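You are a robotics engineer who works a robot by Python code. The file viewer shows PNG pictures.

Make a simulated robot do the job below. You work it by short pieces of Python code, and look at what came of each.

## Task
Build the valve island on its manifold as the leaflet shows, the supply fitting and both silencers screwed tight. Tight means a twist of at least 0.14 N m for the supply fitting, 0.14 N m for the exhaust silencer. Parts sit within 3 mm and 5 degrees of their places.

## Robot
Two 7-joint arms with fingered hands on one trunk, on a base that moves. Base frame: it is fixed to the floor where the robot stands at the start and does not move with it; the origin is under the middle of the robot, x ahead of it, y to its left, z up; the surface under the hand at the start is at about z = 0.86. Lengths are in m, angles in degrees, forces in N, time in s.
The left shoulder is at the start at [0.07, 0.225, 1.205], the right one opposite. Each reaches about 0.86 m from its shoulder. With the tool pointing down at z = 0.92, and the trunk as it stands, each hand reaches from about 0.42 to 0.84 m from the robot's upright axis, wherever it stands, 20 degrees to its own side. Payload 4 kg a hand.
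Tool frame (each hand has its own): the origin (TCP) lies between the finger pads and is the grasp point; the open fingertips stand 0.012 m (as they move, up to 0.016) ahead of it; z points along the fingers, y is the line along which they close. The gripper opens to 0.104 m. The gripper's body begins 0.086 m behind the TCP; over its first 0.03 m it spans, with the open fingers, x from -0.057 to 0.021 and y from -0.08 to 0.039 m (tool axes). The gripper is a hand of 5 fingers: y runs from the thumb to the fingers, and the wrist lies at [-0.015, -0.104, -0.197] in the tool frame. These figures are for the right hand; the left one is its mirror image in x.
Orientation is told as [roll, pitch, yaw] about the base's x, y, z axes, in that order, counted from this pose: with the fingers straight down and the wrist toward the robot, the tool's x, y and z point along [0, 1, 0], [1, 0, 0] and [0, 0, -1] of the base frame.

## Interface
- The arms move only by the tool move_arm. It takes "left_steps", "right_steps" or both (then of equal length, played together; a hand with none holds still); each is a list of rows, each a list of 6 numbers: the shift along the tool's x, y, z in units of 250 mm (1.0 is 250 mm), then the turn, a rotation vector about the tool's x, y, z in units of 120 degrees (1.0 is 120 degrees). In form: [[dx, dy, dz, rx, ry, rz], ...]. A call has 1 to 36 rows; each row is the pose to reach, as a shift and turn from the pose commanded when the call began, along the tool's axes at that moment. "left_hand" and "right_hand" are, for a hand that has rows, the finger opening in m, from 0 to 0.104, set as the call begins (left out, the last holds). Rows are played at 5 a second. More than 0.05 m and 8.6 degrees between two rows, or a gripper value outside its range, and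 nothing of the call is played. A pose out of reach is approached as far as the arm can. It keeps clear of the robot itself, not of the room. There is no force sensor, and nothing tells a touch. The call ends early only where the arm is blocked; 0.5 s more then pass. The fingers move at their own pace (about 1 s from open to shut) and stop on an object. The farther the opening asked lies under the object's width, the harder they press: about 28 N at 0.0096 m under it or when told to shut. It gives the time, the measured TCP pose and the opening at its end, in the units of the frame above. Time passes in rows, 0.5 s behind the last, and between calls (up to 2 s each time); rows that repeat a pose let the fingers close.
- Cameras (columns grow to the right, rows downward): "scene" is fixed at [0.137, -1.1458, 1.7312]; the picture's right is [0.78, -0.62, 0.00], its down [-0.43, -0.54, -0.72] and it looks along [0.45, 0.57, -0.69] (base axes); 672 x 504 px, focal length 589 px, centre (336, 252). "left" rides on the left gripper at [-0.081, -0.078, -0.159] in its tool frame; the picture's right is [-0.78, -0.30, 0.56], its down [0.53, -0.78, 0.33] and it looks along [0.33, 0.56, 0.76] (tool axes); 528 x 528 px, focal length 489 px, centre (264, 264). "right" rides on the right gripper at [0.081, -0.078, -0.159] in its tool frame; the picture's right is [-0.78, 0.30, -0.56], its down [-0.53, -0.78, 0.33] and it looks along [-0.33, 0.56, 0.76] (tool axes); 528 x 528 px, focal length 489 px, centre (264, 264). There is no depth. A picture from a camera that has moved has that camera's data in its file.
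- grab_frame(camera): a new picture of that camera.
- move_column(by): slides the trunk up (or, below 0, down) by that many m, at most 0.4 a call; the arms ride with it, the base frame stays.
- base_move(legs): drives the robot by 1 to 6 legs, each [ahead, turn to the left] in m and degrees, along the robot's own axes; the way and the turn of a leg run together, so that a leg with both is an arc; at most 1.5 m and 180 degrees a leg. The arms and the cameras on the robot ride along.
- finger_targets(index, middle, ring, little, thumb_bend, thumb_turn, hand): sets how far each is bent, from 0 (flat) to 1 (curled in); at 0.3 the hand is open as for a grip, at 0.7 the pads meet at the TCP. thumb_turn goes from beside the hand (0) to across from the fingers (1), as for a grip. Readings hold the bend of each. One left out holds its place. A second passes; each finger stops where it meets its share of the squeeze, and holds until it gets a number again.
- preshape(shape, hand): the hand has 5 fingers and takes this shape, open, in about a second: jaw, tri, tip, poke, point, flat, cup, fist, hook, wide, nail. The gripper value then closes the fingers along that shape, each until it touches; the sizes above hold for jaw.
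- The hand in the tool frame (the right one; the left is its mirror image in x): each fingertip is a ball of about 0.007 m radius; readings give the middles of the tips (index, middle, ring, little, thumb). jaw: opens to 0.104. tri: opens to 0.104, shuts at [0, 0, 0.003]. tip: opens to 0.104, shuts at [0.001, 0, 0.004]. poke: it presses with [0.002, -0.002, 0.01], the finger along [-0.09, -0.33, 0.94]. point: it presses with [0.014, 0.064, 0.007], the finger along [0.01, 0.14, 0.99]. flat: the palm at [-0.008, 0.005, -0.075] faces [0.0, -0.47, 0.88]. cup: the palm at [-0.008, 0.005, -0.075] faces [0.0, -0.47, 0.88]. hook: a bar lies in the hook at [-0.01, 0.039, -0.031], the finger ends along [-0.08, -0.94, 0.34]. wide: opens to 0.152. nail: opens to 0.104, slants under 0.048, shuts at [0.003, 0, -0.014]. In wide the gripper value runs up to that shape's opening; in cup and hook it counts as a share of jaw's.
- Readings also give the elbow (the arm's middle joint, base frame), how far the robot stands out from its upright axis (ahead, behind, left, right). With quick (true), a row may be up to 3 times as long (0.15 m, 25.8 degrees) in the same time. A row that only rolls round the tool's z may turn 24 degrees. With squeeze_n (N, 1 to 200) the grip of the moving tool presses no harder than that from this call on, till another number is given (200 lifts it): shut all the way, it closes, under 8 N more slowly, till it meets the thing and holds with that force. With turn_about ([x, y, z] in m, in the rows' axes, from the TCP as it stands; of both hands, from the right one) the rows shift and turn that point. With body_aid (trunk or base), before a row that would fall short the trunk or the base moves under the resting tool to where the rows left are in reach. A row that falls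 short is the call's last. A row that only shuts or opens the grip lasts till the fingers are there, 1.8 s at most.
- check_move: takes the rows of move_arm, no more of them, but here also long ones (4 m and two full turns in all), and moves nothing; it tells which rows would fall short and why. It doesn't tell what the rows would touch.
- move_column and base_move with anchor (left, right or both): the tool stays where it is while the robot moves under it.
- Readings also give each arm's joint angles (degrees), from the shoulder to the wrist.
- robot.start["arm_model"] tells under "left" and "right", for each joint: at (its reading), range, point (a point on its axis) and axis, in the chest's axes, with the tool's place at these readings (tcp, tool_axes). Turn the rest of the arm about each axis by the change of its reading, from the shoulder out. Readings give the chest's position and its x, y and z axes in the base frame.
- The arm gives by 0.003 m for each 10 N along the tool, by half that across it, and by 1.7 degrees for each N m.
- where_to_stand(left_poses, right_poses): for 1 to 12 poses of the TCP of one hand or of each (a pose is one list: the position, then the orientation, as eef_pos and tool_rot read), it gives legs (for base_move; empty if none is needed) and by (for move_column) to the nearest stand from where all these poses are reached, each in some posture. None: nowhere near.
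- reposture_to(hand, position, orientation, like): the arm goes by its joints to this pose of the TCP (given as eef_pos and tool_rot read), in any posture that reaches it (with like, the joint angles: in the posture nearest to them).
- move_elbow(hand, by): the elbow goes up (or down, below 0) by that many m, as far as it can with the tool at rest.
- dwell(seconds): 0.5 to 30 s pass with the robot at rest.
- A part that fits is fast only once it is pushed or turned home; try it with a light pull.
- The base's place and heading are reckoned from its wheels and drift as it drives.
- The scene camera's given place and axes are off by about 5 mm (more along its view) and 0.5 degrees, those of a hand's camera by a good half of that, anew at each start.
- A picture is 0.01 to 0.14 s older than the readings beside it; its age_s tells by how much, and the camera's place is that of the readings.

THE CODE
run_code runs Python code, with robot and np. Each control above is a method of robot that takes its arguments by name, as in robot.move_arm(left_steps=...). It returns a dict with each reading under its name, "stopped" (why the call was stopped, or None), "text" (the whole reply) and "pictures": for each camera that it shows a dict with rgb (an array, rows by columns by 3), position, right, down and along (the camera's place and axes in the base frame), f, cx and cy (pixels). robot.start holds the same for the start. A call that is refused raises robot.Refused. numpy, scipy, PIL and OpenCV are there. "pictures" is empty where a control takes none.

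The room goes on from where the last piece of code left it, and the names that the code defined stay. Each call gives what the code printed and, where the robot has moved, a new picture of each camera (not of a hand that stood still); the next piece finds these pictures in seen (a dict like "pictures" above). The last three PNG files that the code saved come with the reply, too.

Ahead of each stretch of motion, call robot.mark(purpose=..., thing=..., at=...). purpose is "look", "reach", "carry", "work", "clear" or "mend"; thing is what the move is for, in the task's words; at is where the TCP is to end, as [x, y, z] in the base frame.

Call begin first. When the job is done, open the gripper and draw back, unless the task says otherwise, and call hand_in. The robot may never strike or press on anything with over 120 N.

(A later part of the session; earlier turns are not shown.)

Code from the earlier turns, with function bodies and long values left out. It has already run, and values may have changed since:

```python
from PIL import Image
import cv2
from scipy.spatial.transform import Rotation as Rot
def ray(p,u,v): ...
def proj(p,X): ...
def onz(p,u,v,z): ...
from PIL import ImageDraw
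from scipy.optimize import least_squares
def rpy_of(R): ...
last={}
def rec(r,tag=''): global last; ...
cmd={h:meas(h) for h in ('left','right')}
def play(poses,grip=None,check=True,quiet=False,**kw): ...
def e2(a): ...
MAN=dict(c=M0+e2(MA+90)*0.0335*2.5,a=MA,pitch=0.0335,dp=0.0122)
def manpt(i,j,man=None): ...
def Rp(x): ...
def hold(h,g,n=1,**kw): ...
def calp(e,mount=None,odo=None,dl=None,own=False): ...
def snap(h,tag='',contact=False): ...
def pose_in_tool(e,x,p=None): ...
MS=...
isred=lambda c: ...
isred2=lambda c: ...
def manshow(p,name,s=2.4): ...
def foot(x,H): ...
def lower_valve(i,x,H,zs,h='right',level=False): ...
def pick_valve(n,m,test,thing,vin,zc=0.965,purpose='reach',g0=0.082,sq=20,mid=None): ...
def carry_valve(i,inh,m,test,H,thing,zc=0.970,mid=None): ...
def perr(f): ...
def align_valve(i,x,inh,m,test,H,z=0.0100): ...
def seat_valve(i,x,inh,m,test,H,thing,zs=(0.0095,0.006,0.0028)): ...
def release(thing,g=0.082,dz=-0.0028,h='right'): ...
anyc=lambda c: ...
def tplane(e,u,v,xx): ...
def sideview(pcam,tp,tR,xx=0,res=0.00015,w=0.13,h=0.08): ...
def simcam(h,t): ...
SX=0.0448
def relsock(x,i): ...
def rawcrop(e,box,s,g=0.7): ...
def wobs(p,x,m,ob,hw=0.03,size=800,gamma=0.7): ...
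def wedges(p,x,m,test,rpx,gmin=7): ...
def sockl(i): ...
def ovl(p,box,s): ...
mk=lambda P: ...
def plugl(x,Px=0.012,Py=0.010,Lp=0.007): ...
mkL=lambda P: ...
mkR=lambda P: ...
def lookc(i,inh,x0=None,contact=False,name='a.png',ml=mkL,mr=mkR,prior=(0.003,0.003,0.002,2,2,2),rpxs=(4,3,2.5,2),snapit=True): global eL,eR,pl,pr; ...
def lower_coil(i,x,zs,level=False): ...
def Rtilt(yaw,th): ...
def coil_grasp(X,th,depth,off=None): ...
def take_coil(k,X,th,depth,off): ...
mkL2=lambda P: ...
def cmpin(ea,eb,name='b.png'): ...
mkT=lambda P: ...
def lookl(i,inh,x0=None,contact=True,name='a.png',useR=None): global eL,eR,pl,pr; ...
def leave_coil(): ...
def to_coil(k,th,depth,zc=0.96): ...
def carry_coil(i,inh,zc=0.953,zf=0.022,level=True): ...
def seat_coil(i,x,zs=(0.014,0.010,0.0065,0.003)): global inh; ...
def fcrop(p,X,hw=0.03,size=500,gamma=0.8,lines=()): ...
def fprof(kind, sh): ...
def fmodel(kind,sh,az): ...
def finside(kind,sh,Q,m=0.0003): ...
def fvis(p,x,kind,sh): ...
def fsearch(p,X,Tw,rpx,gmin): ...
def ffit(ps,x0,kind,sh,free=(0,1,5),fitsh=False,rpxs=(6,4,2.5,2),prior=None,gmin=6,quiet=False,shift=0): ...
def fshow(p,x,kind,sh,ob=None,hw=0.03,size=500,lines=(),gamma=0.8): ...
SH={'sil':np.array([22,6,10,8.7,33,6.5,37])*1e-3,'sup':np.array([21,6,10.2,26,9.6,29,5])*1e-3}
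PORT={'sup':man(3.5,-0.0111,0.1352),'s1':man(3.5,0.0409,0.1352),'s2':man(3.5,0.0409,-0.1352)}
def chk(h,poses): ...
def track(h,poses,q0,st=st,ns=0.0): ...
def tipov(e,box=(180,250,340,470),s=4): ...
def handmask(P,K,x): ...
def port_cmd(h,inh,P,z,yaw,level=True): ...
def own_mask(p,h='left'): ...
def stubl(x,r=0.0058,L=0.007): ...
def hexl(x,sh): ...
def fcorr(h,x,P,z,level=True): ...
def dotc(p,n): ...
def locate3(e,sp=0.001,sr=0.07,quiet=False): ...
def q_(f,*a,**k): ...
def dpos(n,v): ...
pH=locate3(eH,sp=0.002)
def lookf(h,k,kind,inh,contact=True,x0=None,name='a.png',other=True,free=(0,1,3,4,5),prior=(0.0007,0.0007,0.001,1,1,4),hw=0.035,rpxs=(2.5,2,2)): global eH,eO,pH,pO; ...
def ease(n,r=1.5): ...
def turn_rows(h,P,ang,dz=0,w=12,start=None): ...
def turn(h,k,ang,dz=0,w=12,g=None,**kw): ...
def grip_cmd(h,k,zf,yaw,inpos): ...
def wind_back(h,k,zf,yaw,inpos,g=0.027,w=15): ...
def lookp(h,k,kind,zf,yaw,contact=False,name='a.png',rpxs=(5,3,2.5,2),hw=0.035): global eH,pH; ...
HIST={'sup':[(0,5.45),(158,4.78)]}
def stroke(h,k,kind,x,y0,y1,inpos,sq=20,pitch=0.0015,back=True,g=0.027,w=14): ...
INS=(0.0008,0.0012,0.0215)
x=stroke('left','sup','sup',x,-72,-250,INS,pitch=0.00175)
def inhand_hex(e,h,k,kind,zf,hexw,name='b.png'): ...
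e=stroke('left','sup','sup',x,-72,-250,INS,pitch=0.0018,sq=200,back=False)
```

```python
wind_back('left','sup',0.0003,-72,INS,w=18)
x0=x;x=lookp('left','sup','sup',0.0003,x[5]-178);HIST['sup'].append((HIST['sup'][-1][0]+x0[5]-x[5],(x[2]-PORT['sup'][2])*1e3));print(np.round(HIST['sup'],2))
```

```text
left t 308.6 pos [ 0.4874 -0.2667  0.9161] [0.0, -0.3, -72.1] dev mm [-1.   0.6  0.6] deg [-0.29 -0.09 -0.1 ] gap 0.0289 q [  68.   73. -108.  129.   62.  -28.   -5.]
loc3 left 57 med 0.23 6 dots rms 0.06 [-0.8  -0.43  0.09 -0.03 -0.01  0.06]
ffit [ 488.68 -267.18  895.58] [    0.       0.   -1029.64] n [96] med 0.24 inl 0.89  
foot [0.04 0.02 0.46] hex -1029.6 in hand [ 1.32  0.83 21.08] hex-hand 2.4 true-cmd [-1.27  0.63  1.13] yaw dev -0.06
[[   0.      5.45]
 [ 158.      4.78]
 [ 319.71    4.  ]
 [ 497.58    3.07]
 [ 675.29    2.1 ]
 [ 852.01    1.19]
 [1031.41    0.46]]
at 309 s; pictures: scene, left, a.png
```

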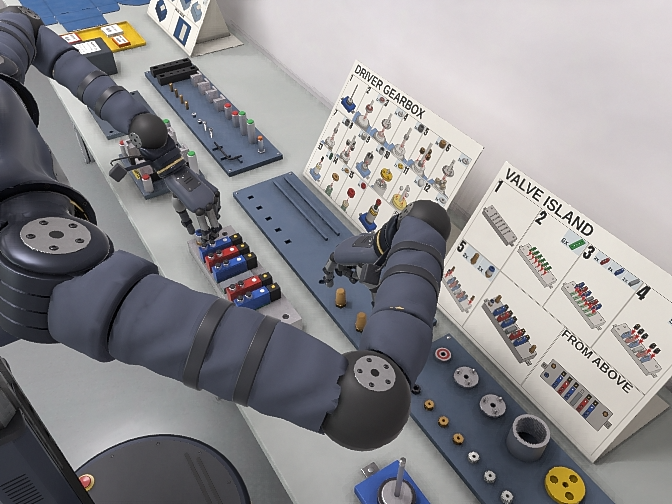

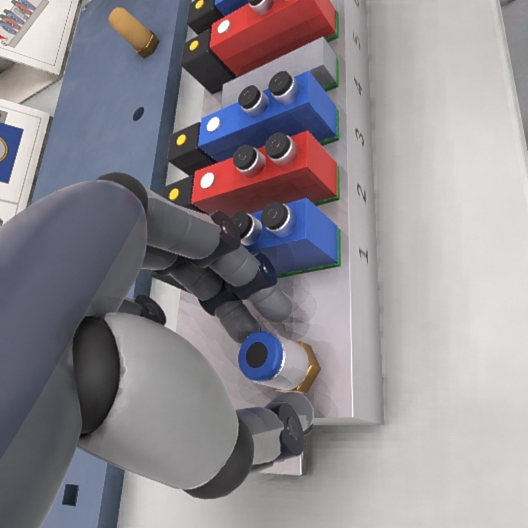

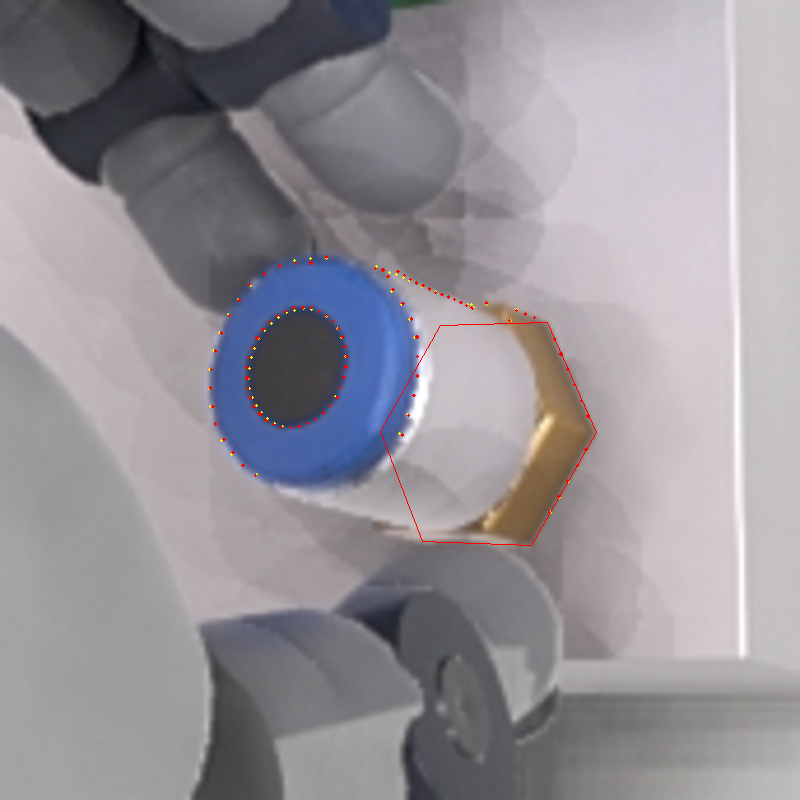

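```python
def tstep(h,k,kind,x,ang,name='a.png'):
    turn(h,k,ang,dz=0.00175*ang/360*0.5,w=10,quiet=True)
    zf=max(0,x[2]-PORT[k][2]+0.00175*ang/360)
    global eH,pH
    eH=snap(h,k+' tight',True);pH=locate3(eH,sp=0.002,sr=0.1);pH['fmask']=own_mask(pH,h)
    y=ffit([pH],np.r_[PORT[k]+[0,0,zf],0,0,x[5]+ang],kind,SH[kind],free=(0,1),rpxs=(4,2.5),quiet=True);best=None
    for d in (0,12,24,36,48):
        y1=y.copy();y1[5]+=d;y1=ffit([pH],y1,kind,SH[kind],free=(0,1,5),rpxs=(3,2,2),quiet=True,prior=(0.0004,0.0004,1,1,1,40));ob=ffit.ob[0]
        P_,T_,K_=fmodel(kind,SH[kind],ob[0]);m=K_[ob[1]]<=2;X=P_[ob[1]][m]@Rp(y1).T+y1[:3];sc=np.exp(-0.5*(np.linalg.norm(proj(pH,X)-ob[2][m],axis=1)/0.7)**2).sum()
        if best is None or sc>best[0]: best=(sc,y1,ob)
    sc,y,ob=best;y[5]=x[5]+ang+(y[5]-x[5]-ang+8)%60-8
    yc=rpy_of(eH['cR'])[2];w180=lambda a:(a+180)%360-180
    print('hand %.1f'%yc,'hex %.1f moved %.1f of %.1f'%(y[5],y[5]-x[5],ang),'score %.1f'%sc,'xy',np.round((y[:2]-PORT[k][:2])*1e3,2),'yaw dev cam %.2f read %.2f'%(w180(rpy_of(pH['tR'])[2]-yc),w180(last[h+'_tool_rot'][2]-yc)),'gap',last[h+'_finger_gap'],last[h+'_fingertips'][0],last[h+'_fingertips'][1],last[h+'_fingertips'][4])
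    fshow(pH,y,kind,SH[kind],ob,hw=0.035,size=800,lines=hexl(y,SH[kind])[:1]).save(name);return y
hold('left',0,n=1,squeeze_n=200)
x=tstep('left','sup','sup',x,-45,'a.png')
x=tstep('left','sup','sup',x,-25,'b.png')
```

```text
left t 310.1 pos [ 0.488  -0.2659  0.9156] [-0.1, -0.3, -72.1] dev mm [-0.4  1.4  0.1] deg [-0.32  0.   -0.1 ] gap 0.0125 q [  68.   73. -108.  129.   62.  -28.   -5.]
loc3 left 73 med 0.24 1 dots rms 0.09 [-0.67 -0.79  0.5  -0.   -0.03  0.03]
hand -117.0 hex -1060.2 moved -30.6 of -45.0 score 13.0 xy [ 0.41 -0.1 ] yaw dev cam -0.08 read -0.10 gap 0.0102 [-0.0092, 0.008, 0.0034] [0.01, 0.013, 0.0035] [-0.0015, -0.0117, 0.0026]
loc3 left 43 med 0.37 0 dots rms 0.00 [-1.45 -0.94 -0.25 -0.04 -0.06 -0.11]
hand -142.0 hex -1061.0 moved -0.8 of -25.0 score 14.3 xy [ 0.16 -0.05] yaw dev cam 0.13 read 0.30 gap 0.0096 [-0.0079, 0.0066, 0.0025] [0.0148, 0.0112, 0.0021] [-0.0035, -0.0084, 0.0011]
at 313 s; pictures: scene, left, a.png, b.png
```

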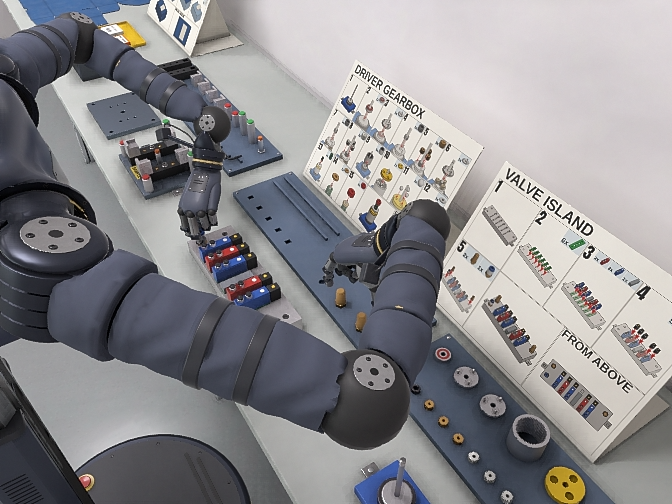

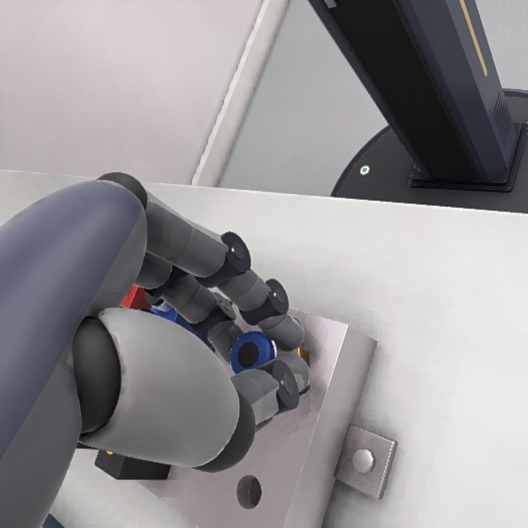

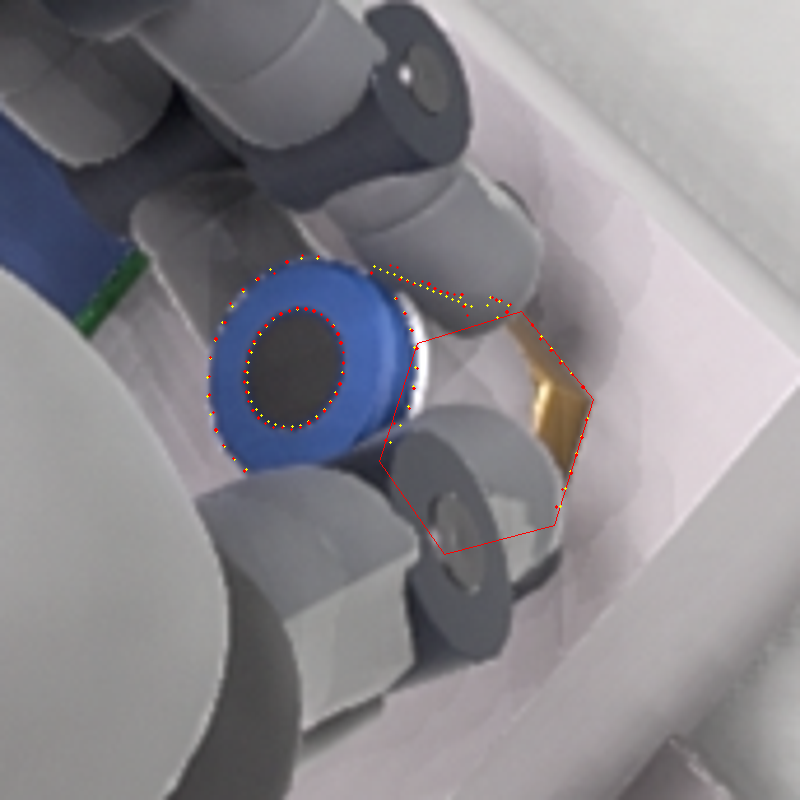

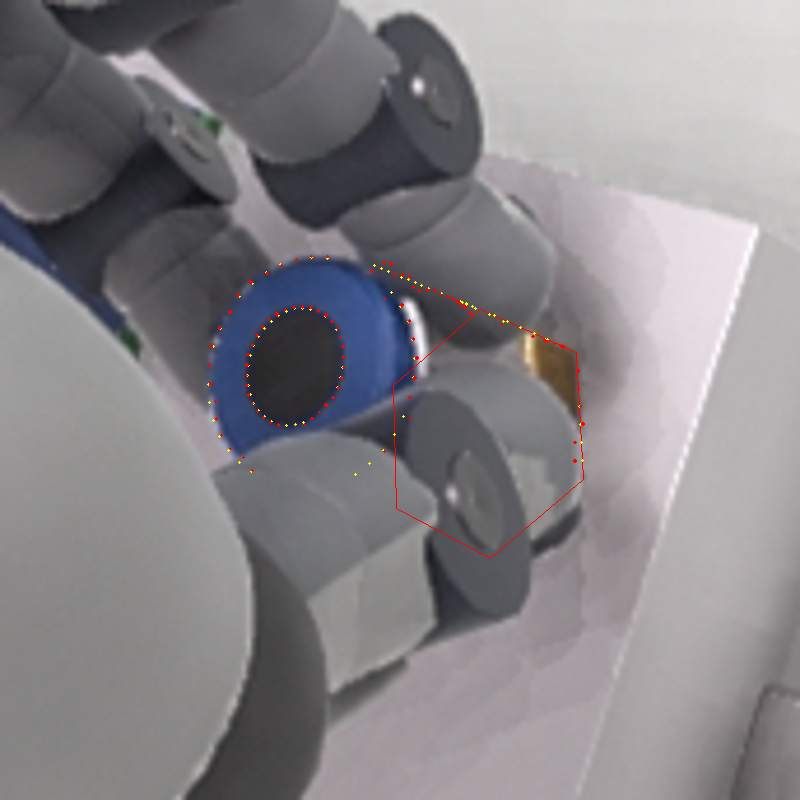

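```python
eA=eH;ra=dict(last)
hold('left',0.030,n=1)
eB=snap('left','sup released')
def relrot(eA,eB,h='left'):
    """turn and shift of the hand between two pictures, from the far background and near features"""
    g=[cv2.cvtColor(e['rgb'],cv2.COLOR_RGB2GRAY) for e in (eA,eB)]
    m=np.zeros((528,528),np.uint8);m[:170]=255;m[:,335:]=255;m[480:,150:]=255
    if h=='right': m=m[:,::-1].copy()
    pts=cv2.goodFeaturesToTrack(g[0],150,0.01,8,mask=m);p1,s_,er=cv2.calcOpticalFlowPyrLK(g[0],g[1],pts,None,winSize=(15,15),maxLevel=2)
    p0b,s2,_=cv2.calcOpticalFlowPyrLK(g[1],g[0],p1,None,winSize=(15,15),maxLevel=2);ok=(s_[:,0]>0)&(np.linalg.norm(p0b-pts,axis=2)[:,0]<0.3)
    return pts[ok,0]+0.5,p1[ok,0]+0.5
a_,b_=relrot(eA,eB);im=Image.fromarray(eA['rgb']).resize((1056,1056));d=ImageDraw.Draw(im)
for u,v in zip(a_,b_): d.line([*(u*2),*(u*2+(v-u)*10)],fill=(255,0,0),width=2)
im.save('a.png')
print(ra['left_eef_pos'],ra['left_tool_rot'],last['left_eef_pos'],last['left_tool_rot'],cmd['left'][0])
pA=locate3(eA,sp=0.002,sr=0.1);pB=locate3(eB,sp=0.002,sr=0.1);print(rpy_of(pA['tR']),rpy_of(pB['tR']),(pA['tp']-pB['tp'])*1e3)
```

```text
left t 315.1 pos [ 0.4909 -0.2653  0.9168] [-0.2, -0.3, -141.9] dev mm [0.9 1.5 1.5] deg [-0.03  0.36  0.1 ] gap 0.0314 q [  74.   56. -104.  109.  112.  -65.  -95.]
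[0.4893, -0.2614, 0.9152] [-0.3, -0.4, -141.7] [0.4909, -0.2653, 0.9168] [-0.2, -0.3, -141.9] [ 0.49   -0.2668  0.9153]
loc3 left 43 med 0.37 0 dots rms 0.00 [-1.45 -0.94 -0.25 -0.04 -0.06 -0.11]
loc3 left 41 med 0.42 0 dots rms 0.00 [-0.94  0.   -0.68 -0.02 -0.07 -0.11]
[  -0.212    -0.3361 -141.8717] [  -0.1652   -0.2119 -142.0472] [-0.7236  2.966  -0.3947]
at 315 s; pictures: scene, left, a.png
```

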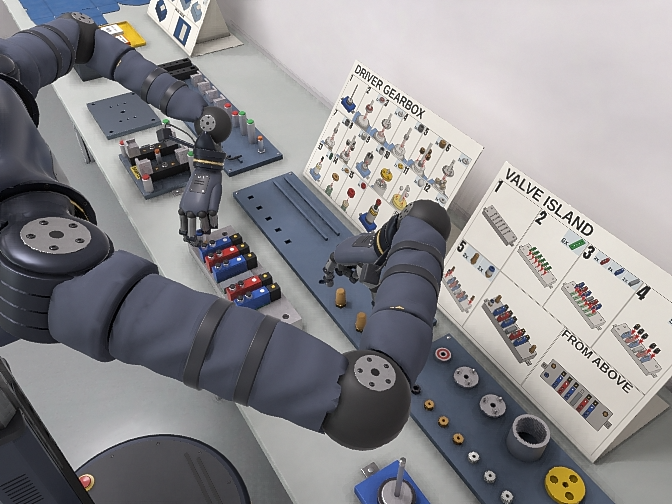

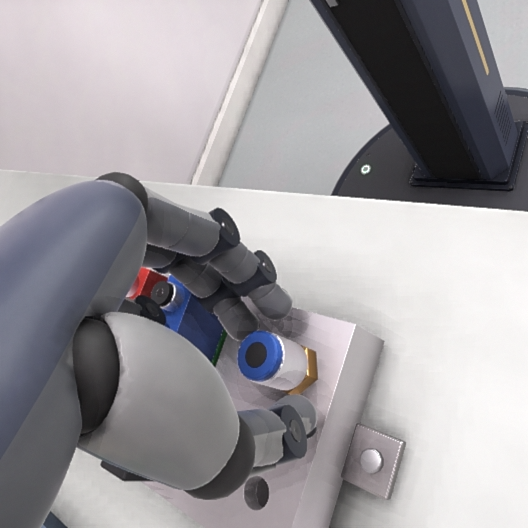

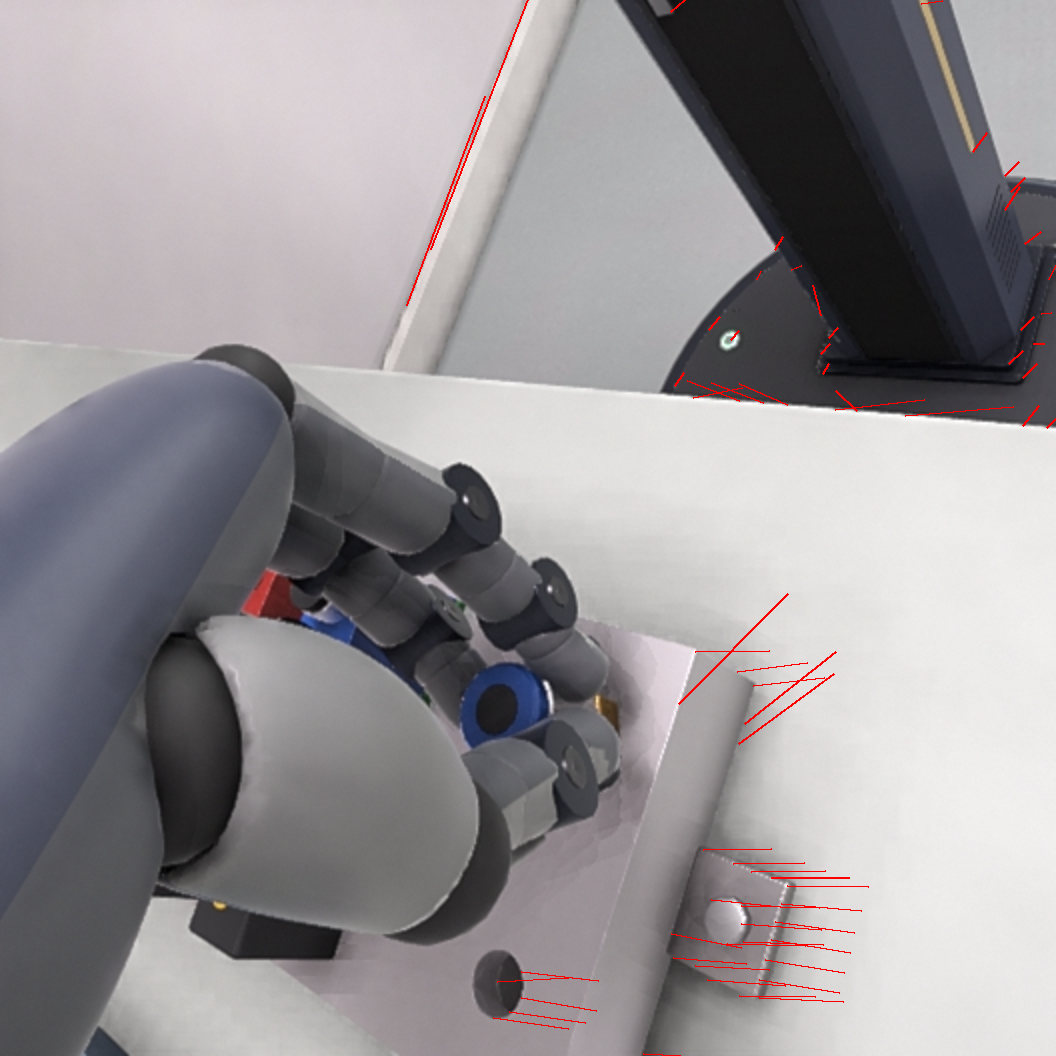

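```python
def heightmap(p,uv):
    """rough 3D points of picture features: manifold, table or floor"""
    out=[];a=MAN['a']
    for u,v in uv:
        X=onz(p,u,v,0.8951);d=X-manpt(3.5,0);mx,my=d@e2(a),d@e2(a+90)
        if -0.047<mx<0.062 and abs(my)<0.17: out.append(X);continue
        X=onz(p,u,v,0.866);d=X-manpt(3.5,0)
        out.append(X if d@e2(a)>EDGE else onz(p,u,v,0.22))
    return np.array(out)
X=onz(pB,450,207,0.86);EDGE=(X-manpt(3.5,0))@e2(MAN['a']);print(EDGE,MS)
def flow(eA,eB,h,pB):
    g=[cv2.GaussianBlur(cv2.cvtColor(e['rgb'],cv2.COLOR_RGB2GRAY),(0,0),0.8) for e in (eA,eB)]
    m=np.full((528,528),255,np.uint8);cv2.fillPoly(m,[np.array([(0,205),(70,172),(135,160),(250,205),(310,280),(335,350),(325,440),(235,510),(150,495),(140,528),(0,528)])],0)
    if h=='right': m=m[:,::-1].copy()
    pts=cv2.goodFeaturesToTrack(g[1],200,0.02,7,mask=m,blockSize=7)
    k=dict(winSize=(17,17),maxLevel=2,criteria=(3,50,0.001));p1,s_,er=cv2.calcOpticalFlowPyrLK(g[1],g[0],pts,None,**k);p0b,s2,_=cv2.calcOpticalFlowPyrLK(g[0],g[1],p1,None,**k)
    ok=(s_[:,0]>0)&(np.linalg.norm(p0b-pts,axis=2)[:,0]<0.15);return pts[ok,0]+0.5,p1[ok,0]+0.5
def spring(eA,eB,h,k,name='c.png',quiet=False):
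    """hand's displacement in picture A (loaded) against B (free), and the wrench it stands for"""
    pB=q_(locate3,eB,sp=0.0015,sr=0.1);ub,ua=flow(eA,eB,h,pB);X=heightmap(pB,ub);tp=pB['tp']
    def cam(v):
        Q=Rot.from_rotvec(np.radians(v[3:])).as_matrix();q=dict(pB);q['position']=tp+v[:3]*1e-3+Q@(pB['position']-tp)
        for n in ('right','down','along'): q[n]=Q@pB[n]
        return q
    rd=np.r_[(eA['tp']-eB['tp'])*1e3,np.degrees(Rot.from_matrix(eA['tR']@eB['tR'].T).as_rotvec())]
    f=lambda v:np.r_[(proj(cam(v),X)-ua).ravel()/0.2,(v-rd)/[1.1,1.1,1.1,0.14,0.14,0.14]]
    s_=least_squares(f,rd,loss='soft_l1');s_=least_squares(f,s_.x,loss='cauchy');v=s_.x;r=s_.fun[:-6].reshape(-1,2)*0.2;cov=np.linalg.inv(s_.jac.T@s_.jac)
    F=-np.r_[v[:2]/0.15,v[2]/0.3];tz=-v[5]/1.7+np.cross(tp+v[:3]*1e-3-PORT[k],F)[2]
    if not quiet: print('shift mm',np.round(v[:3],2),'turn deg',np.round(v[3:],3),'+-%.3f'%np.sqrt(cov[5,5]),'(read',np.round(rd,2),') n',len(X),'inl',(np.linalg.norm(r,axis=1)<0.4).sum(),'force tool',np.round(pB['tR'].T@F,1),'twist clockwise %.3f N m'%-tz)
    im=Image.fromarray(eB['rgb']).resize((792,792));d=ImageDraw.Draw(im)
    for u,w,rr in zip(ub,ua,r): d.line([*(u*1.5),*(u*1.5+(w-u)*6)],fill=(0,200,0) if np.linalg.norm(rr)<0.4 else (255,0,0),width=2)
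    im.save(name);return -tz
spring(eA,eB,'left','sup')
```

```text
-0.10566776904157928 [-0.0358  0.0638  0.1551  0.0409  0.1352 -0.0111  0.0127  0.0449  0.0126  0.0107]
shift mm [-0.75  3.3  -0.06] turn deg [-0.009  0.128  0.102] +-0.033 (read [-1.6   3.9  -1.6   0.02  0.14  0.2 ] ) n 20 inl 11 force tool [20.4  9.6 -0.2] twist clockwise 0.072 N m
at 315 s; pictures: c.png
```

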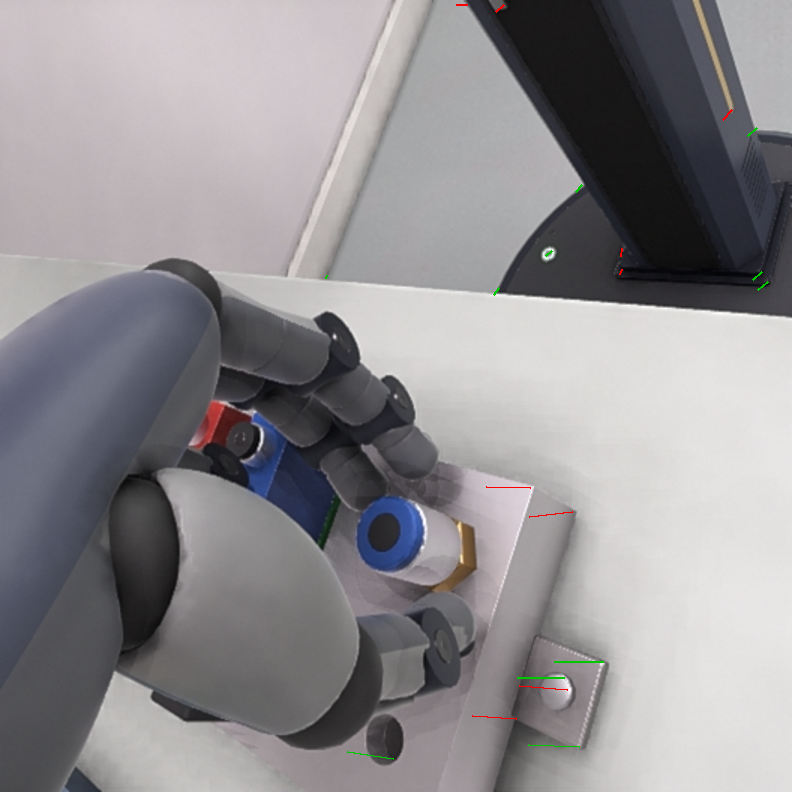

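```python
robot.mark(purpose='work',thing='supply fitting',at=list(map(float,PORT['sup']+[0,0,0.021])))
wind_back('left','sup',0.0003,-64,(-0.0045,0.0008,0.021),g=0.030,w=15)
x=lookp('left','sup','sup',0.0003,-1061);eF=eH;print(last['left_fingertips'])
r=rec(robot.finger_targets(index=0.8,thumb_bend=0.8,hand='left'));print(r['text'][:600])
eA=snap('left','sup pinched',True);spring(eA,eF,'left','sup');tipov(eA).save('b.png')
```

```text
left t 317.2 pos [ 0.4947 -0.2641  0.9167] [-0.2, -0.1, -64.1] dev mm [1.5 1.4 1.7] deg [-0.18  0.14 -0.1 ] gap 0.0317 q [  62.   74. -102.  130.   50.  -30.   11.]
loc3 left 72 med 0.26 4 dots rms 0.08 [ 0.4  -0.37  0.2  -0.03 -0.04  0.11]
ffit [ 488.62 -267.16  895.58] [    0.       0.   -1060.16] n [103] med 0.19 inl 0.89  
foot [-0.01  0.04  0.46] hex -1060.2 in hand [-5.63 -0.03 20.78] hex-hand 23.8 true-cmd [0.48 0.86 1.33] yaw dev 0.06
[[-0.0089, 0.0226, 0.0039], [0.0095, 0.022, 0.0046], [0.0248, -0.0078, -0.0562], [0.0364, -0.0079, -0.0618], [-0.0001, -0.0232, 0.0033]]
t: 318.1
left_eef_pos: [0.4937, -0.2628, 0.9154]
left_tool_rot: [0.0, 0.1, -64.0]
left_finger_gap: 0.0134
left_shape: fingers
left_bend: [0.63, 0.58, 0.95, 0.96, 0.66, 1.0]
left_fingertips: [[-0.0076, 0.0164, 0.0035], [0.0095, 0.022, 0.0046], [0.0248, -0.0078, -0.0562], [0.0364, -0.0079, -0.0618], [-0.001, -0.0108, 0.0021]]
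left_joint angles: [62.1, 74.0, -102.5, 130.1, 49.7, -29.9, 10.6]
left_elbow: [0.3505, 0.0961, 1.2485]
right_eef_pos: [0.5794, -0.6483, 1.0017]
right_tool_rot: [-0.2, -0.1, 104.6]
right_finger_gap: 0.0809
right_shape: tip
right_bend: [0.38, 0.93, 0.95, 0.96, 0.39, 0.99]
rig
shift mm [-1.68  2.97 -1.13] turn deg [ 0.138  0.044 -0.016] +-0.013 (read [-1.    1.3  -1.3   0.27 -0.09  0.1 ] ) n 106 inl 44 force tool [ 1.3 22.7 -3.7] twist clockwise 0.119 N m
at 318 s; pictures: scene, left, a.png, c.png, b.png
```

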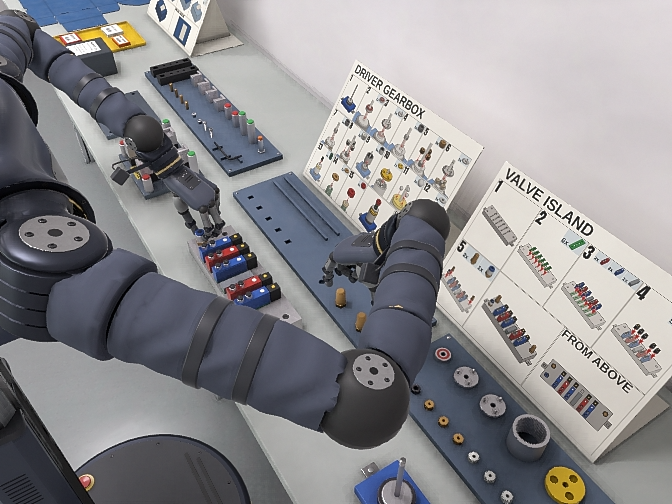

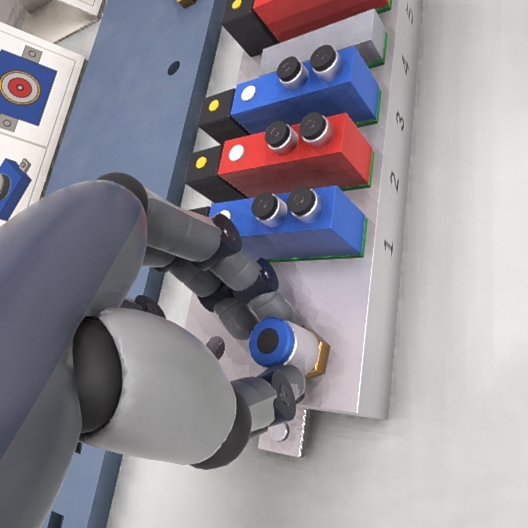

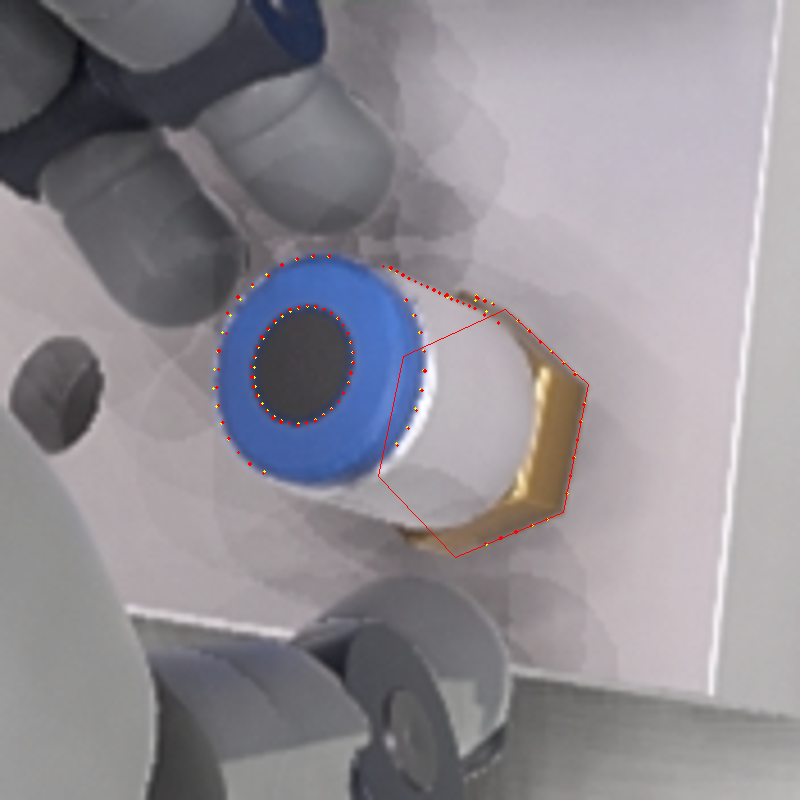

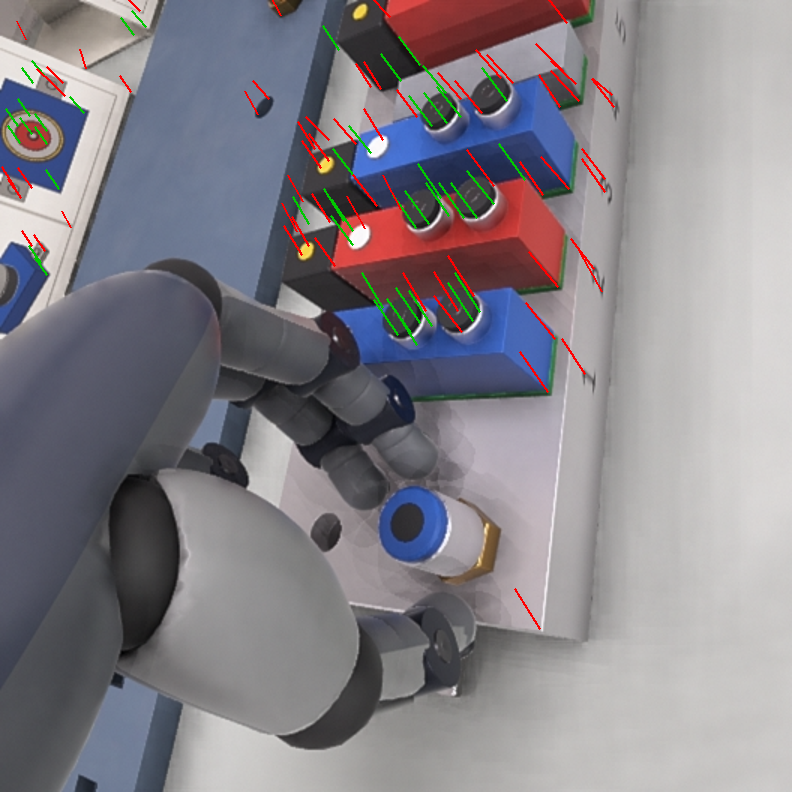

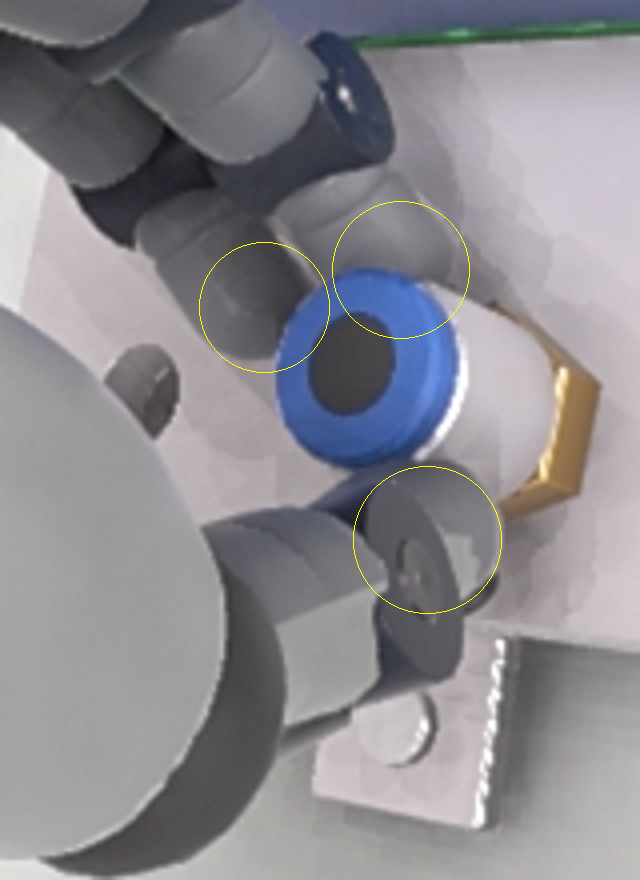

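```python
def boxes():
    B=[((-0.0358,0.0638),(-0.1551,0.1551),(-0.034,0.0))]
    for i in range(1,7):
        y=(3.5-i)*0.033
        if i==4: B.append(((-0.032,0.032),(y-0.009,y+0.009),(0,0.0174)));continue
        B+=[((-0.032,0.032),(y-0.009,y+0.009),(0,0.0314)),((SX-0.011,SX+0.011),(y-0.009,y+0.009),(0,0.030))]
        for cx in (-0.0235,-0.0055): B.append(((cx-0.0048,cx+0.0048),(y-0.0048,y+0.0048),(0,0.042)))
    return B
def heightmap(p,uv):
    a=MAN['a'];M=np.array([e2(a),e2(a+90),[0,0,1.]]);c=manpt(3.5,0);out=[];Bx=np.array(boxes())
    for u,v in uv:
        o,d=ray(p,u,v);om,dm=M@(o-c),M@d;t0=(Bx[:,:,0]-om)/dm;t1=(Bx[:,:,1]-om)/dm;tn=np.minimum(t0,t1).max(1);tf=np.maximum(t0,t1).min(1);hit=tn<tf
        if hit.any(): out.append(o+d*tn[hit].min());continue
        X=onz(p,u,v,0.8772);m=M@(X-c)
        if 0.125<m[0]<0.275 and -0.27<m[1]<0.28: out.append(X);continue
        X=onz(p,u,v,0.865);m=M@(X-c)
        if m[0]>0.27: out.append(X*np.nan)
        else: out.append(X if m[0]>EDGE else onz(p,u,v,0.22))
    return np.array(out)
_flow=flow
def flow(eA,eB,h,pB):
    ub,ua=_flow(eA,eB,h,pB);ok=np.isfinite(heightmap(pB,ub)).all(1);return ub[ok],ua[ok]
spring(eA,eF,'left','sup')
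pA=locate3(eA,sp=0.003,sr=0.15);pB=locate3(eF,sp=0.003,sr=0.15);print(rpy_of(pA['tR']),rpy_of(pB['tR']),(pA['tp']-pB['tp'])*1e3)
```

```text
shift mm [-1.5   2.63 -0.65] turn deg [0.271 0.054 0.019] +-0.019 (read [-1.    1.3  -1.3   0.27 -0.09  0.1 ] ) n 79 inl 44 force tool [ 1.3 20.1 -2.1] twist clockwise 0.125 N m
loc3 left 65 med 0.22 4 dots rms 0.05 [-1.26 -0.04 -0.17 -0.01 -0.08  0.08]
loc3 left 73 med 0.24 4 dots rms 0.07 [ 0.34 -0.4   0.2   0.   -0.12  0.16]
[  0.0486   0.0872 -63.9117] [ -0.0434  -0.1465 -63.8941] [-1.552   2.7917 -0.4743]
at 318 s; pictures: c.png
```

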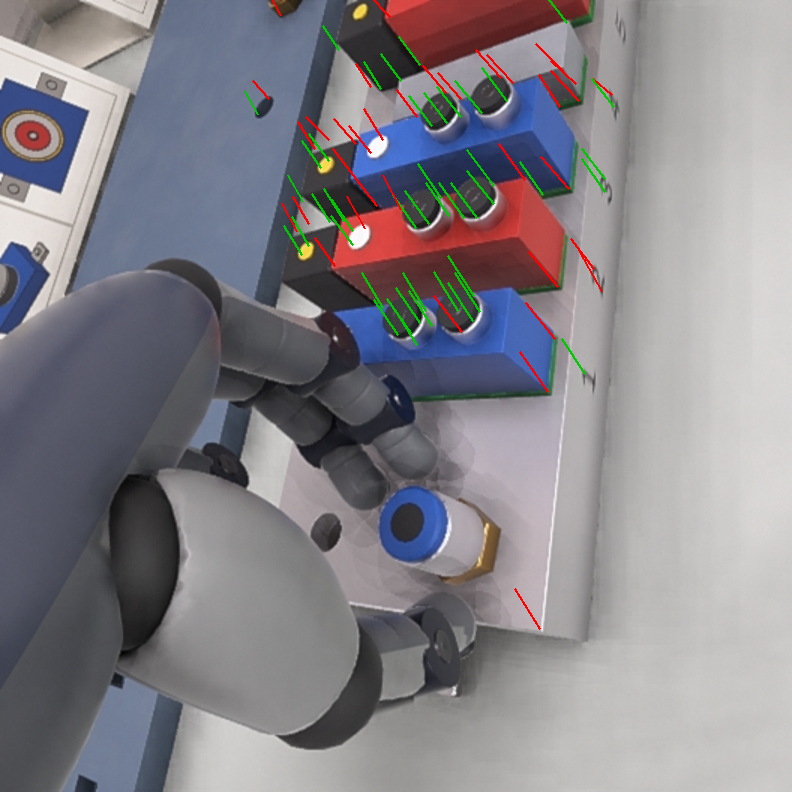

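```python
def twist(h,piv,ang,n=3,dt=(0,0,0)):
    s0=cmd[h];Pv=s0[0]+s0[1]@np.array(piv);out=[]
    for f in ease(n,1.0):
        Q=Rot.from_euler('z',ang*f,degrees=True).as_matrix();out.append((Pv+Q@(s0[0]-Pv)+Q@s0[1]@np.array(dt)*f,Q@s0[1]))
    return play({h:out},quiet=True)
def gauge(h,k,kind,base,hexw,name='a.png'):
    global eH,pH
    eH=snap(h,k+' tight',True);pH=locate3(eH,sp=0.003,sr=0.15);pH['fmask']=own_mask(pH,h)
    d=(pH['tp']-eH['cp']-base[0])*1e3;rv=np.degrees(Rot.from_matrix(pH['tR']@eH['cR'].T).as_rotvec())-base[1]
    F=-np.r_[d[:2]/0.15,d[2]/0.3];tz=-rv[2]/1.7+np.cross(pH['tp']-PORT[k],F)[2]
    y=ffit([pH],np.r_[PORT[k]+[0,0,0.0003],0,0,hexw],kind,SH[kind],free=(0,1,5),rpxs=(3,2,2),quiet=True,prior=(0.0004,0.0004,1,1,1,20))
    c=pose_in_tool(None,y,pH)[0];T=np.array(last[h+'_fingertips'])[[0,1,4]]-c
    print('hand %.1f hex %.1f'%(rpy_of(eH['cR'])[2],y[5]),'centre in hand',np.round(c[:2]*1e3,1),'give deg',np.round(rv,2),'force tool',np.round(pH['tR'].T@F,1),'TWIST %.3f'%-tz)
    print('   tips',np.round((T+c)[:,:2]*1e3,1).tolist(),'angles',np.round(np.degrees(np.arctan2(T[:,1],T[:,0]))%360),'dist',np.round(np.hypot(T[:,0],T[:,1])*1e3,1))
    fshow(pH,y,kind,SH[kind],ffit.ob[0],hw=0.04,size=700,lines=hexl(y,SH[kind])[:1]).save(name);return y
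def baseof(e): p=q_(locate3,e,sp=0.003,sr=0.15);return (p['tp']-e['cp'],np.degrees(Rot.from_matrix(p['tR']@e['cR'].T).as_rotvec()))
base=baseof(eF);print(base)
twist('left',(-0.007,0.012,0),-13)
x=gauge('left','sup','sup',base,-1060.5)
```

```text
(array([0.0004, 0.0008, 0.0013]), array([-0.1507, -0.0254,  0.1058]))
loc3 left 59 med 0.25 7 dots rms 0.08 [-0.76 -0.06 -0.34 -0.28  0.03  0.24]
hand -77.0 hex -1060.0 centre in hand [-6.9  3.3] give deg [-0.01 -0.06  0.06] force tool [ 9.5 22.1 -2. ] TWIST 0.219
   tips [[-8.1, 17.9], [9.5, 22.0], [-3.8, -9.6]] angles [ 95.  49. 283.] dist [14.6 24.8 13.3]
at 319 s; pictures: scene, left, a.png
```

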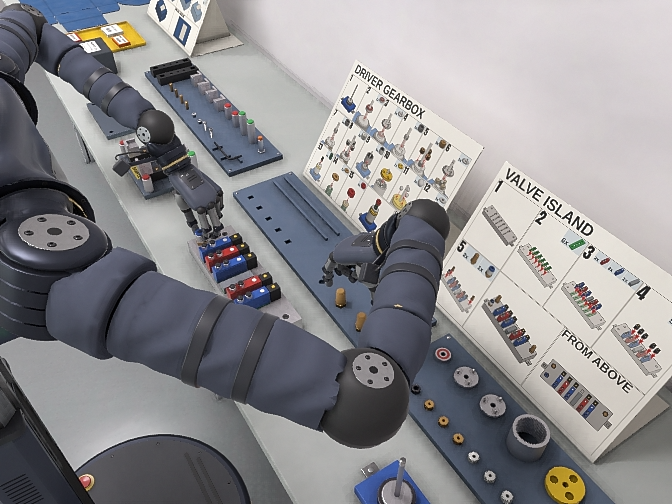

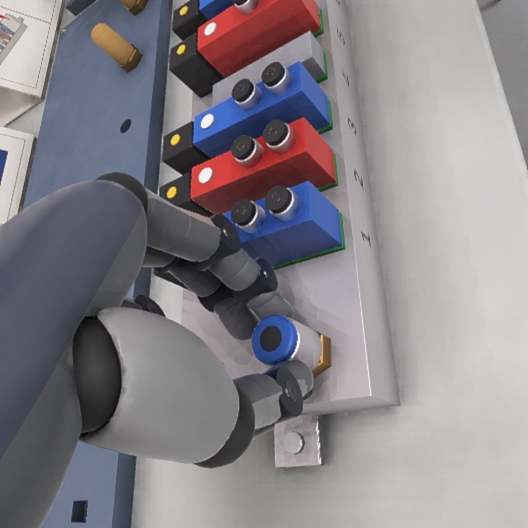

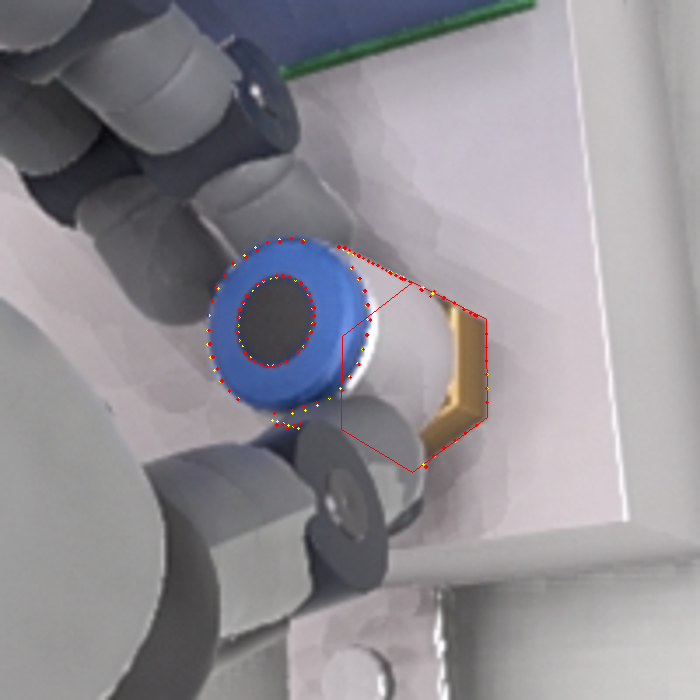

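```python
twist('left',(-0.007,0.015,0),-10)
x=gauge('left','sup','sup',base,-1060.5)
```

```text
loc3 left 55 med 0.14 8 dots rms 0.16 [-1.09 -0.67  0.41  0.02 -0.02  0.07]
hand -87.0 hex -1060.8 centre in hand [-8.3  3. ] give deg [-0.01  0.05  0.14] force tool [17.4 16.9 -2.7] TWIST 0.275
   tips [[-7.0, 16.8], [9.5, 22.0], [-7.1, -10.7]] angles [ 85.  47. 275.] dist [13.8 26.  13.8]
at 320 s; pictures: scene, left, a.png
```

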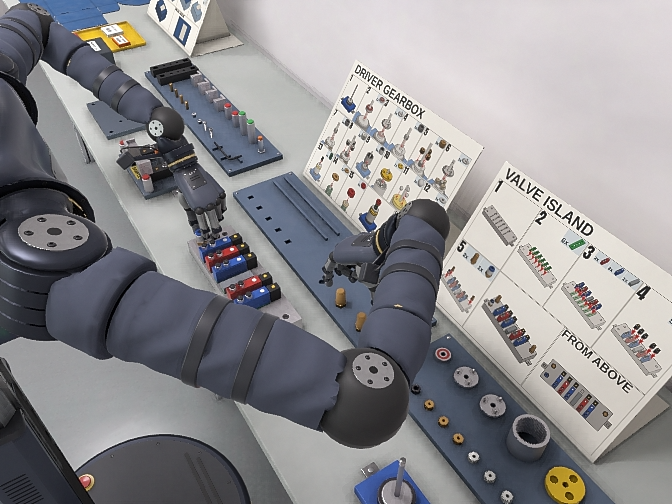

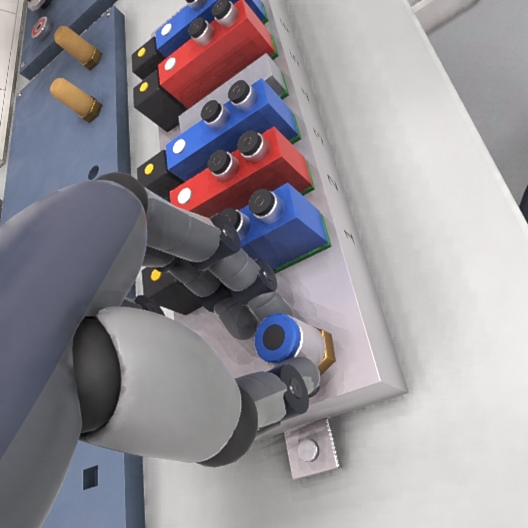

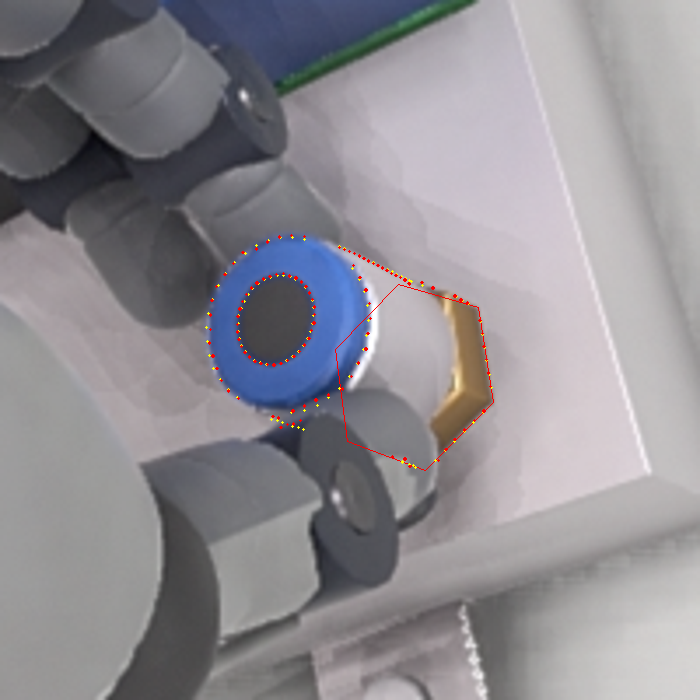

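```python
eA=eH
robot.mark(purpose='clear',thing='supply fitting',at=[0.55,-0.29,1.0])
hold('left',0.034,n=1)
eB=snap('left','sup released');print(last['left_shape'],last['left_fingertips'])
spring(eA,eB,'left','sup')
x=lookp('left','sup','sup',0.0003,-1060.5)
```

```text
left t 321.7 pos [ 0.4963 -0.265   0.9156] [-0.1, -0.3, -86.9] dev mm [-2.8  1.9  0.6] deg [-0.3   0.08  0.1 ] gap 0.0365 q [  72.   70. -109.  122.   89.  -31.  -40.]
tri [[-0.0076, 0.0236, 0.004], [0.0094, 0.0268, 0.0042], [0.0248, -0.0078, -0.0562], [0.0364, -0.0079, -0.0618], [-0.0009, -0.0249, 0.0024]]
shift mm [-0.39  1.17  0.68] turn deg [0.194 0.117 0.094] +-0.019 (read [ 1.7   1.9  -0.9   0.11 -0.09  0.  ] ) n 95 inl 34 force tool [2.1 7.9 2.3] twist clockwise 0.128 N m
loc3 left 62 med 0.17 8 dots rms 0.14 [-0.96  0.74 -0.74  0.02 -0.05  0.09]
ffit [ 488.64 -267.17  895.45] [    0.       0.   -1060.34] n [112] med 0.22 inl 0.82  
foot [0.   0.03 0.34] hex -1060.3 in hand [-8.54  2.   19.87] hex-hand -13.5 true-cmd [-2.01  2.33  0.29] yaw dev 0.13
at 322 s; pictures: scene, left, c.png, a.png
```

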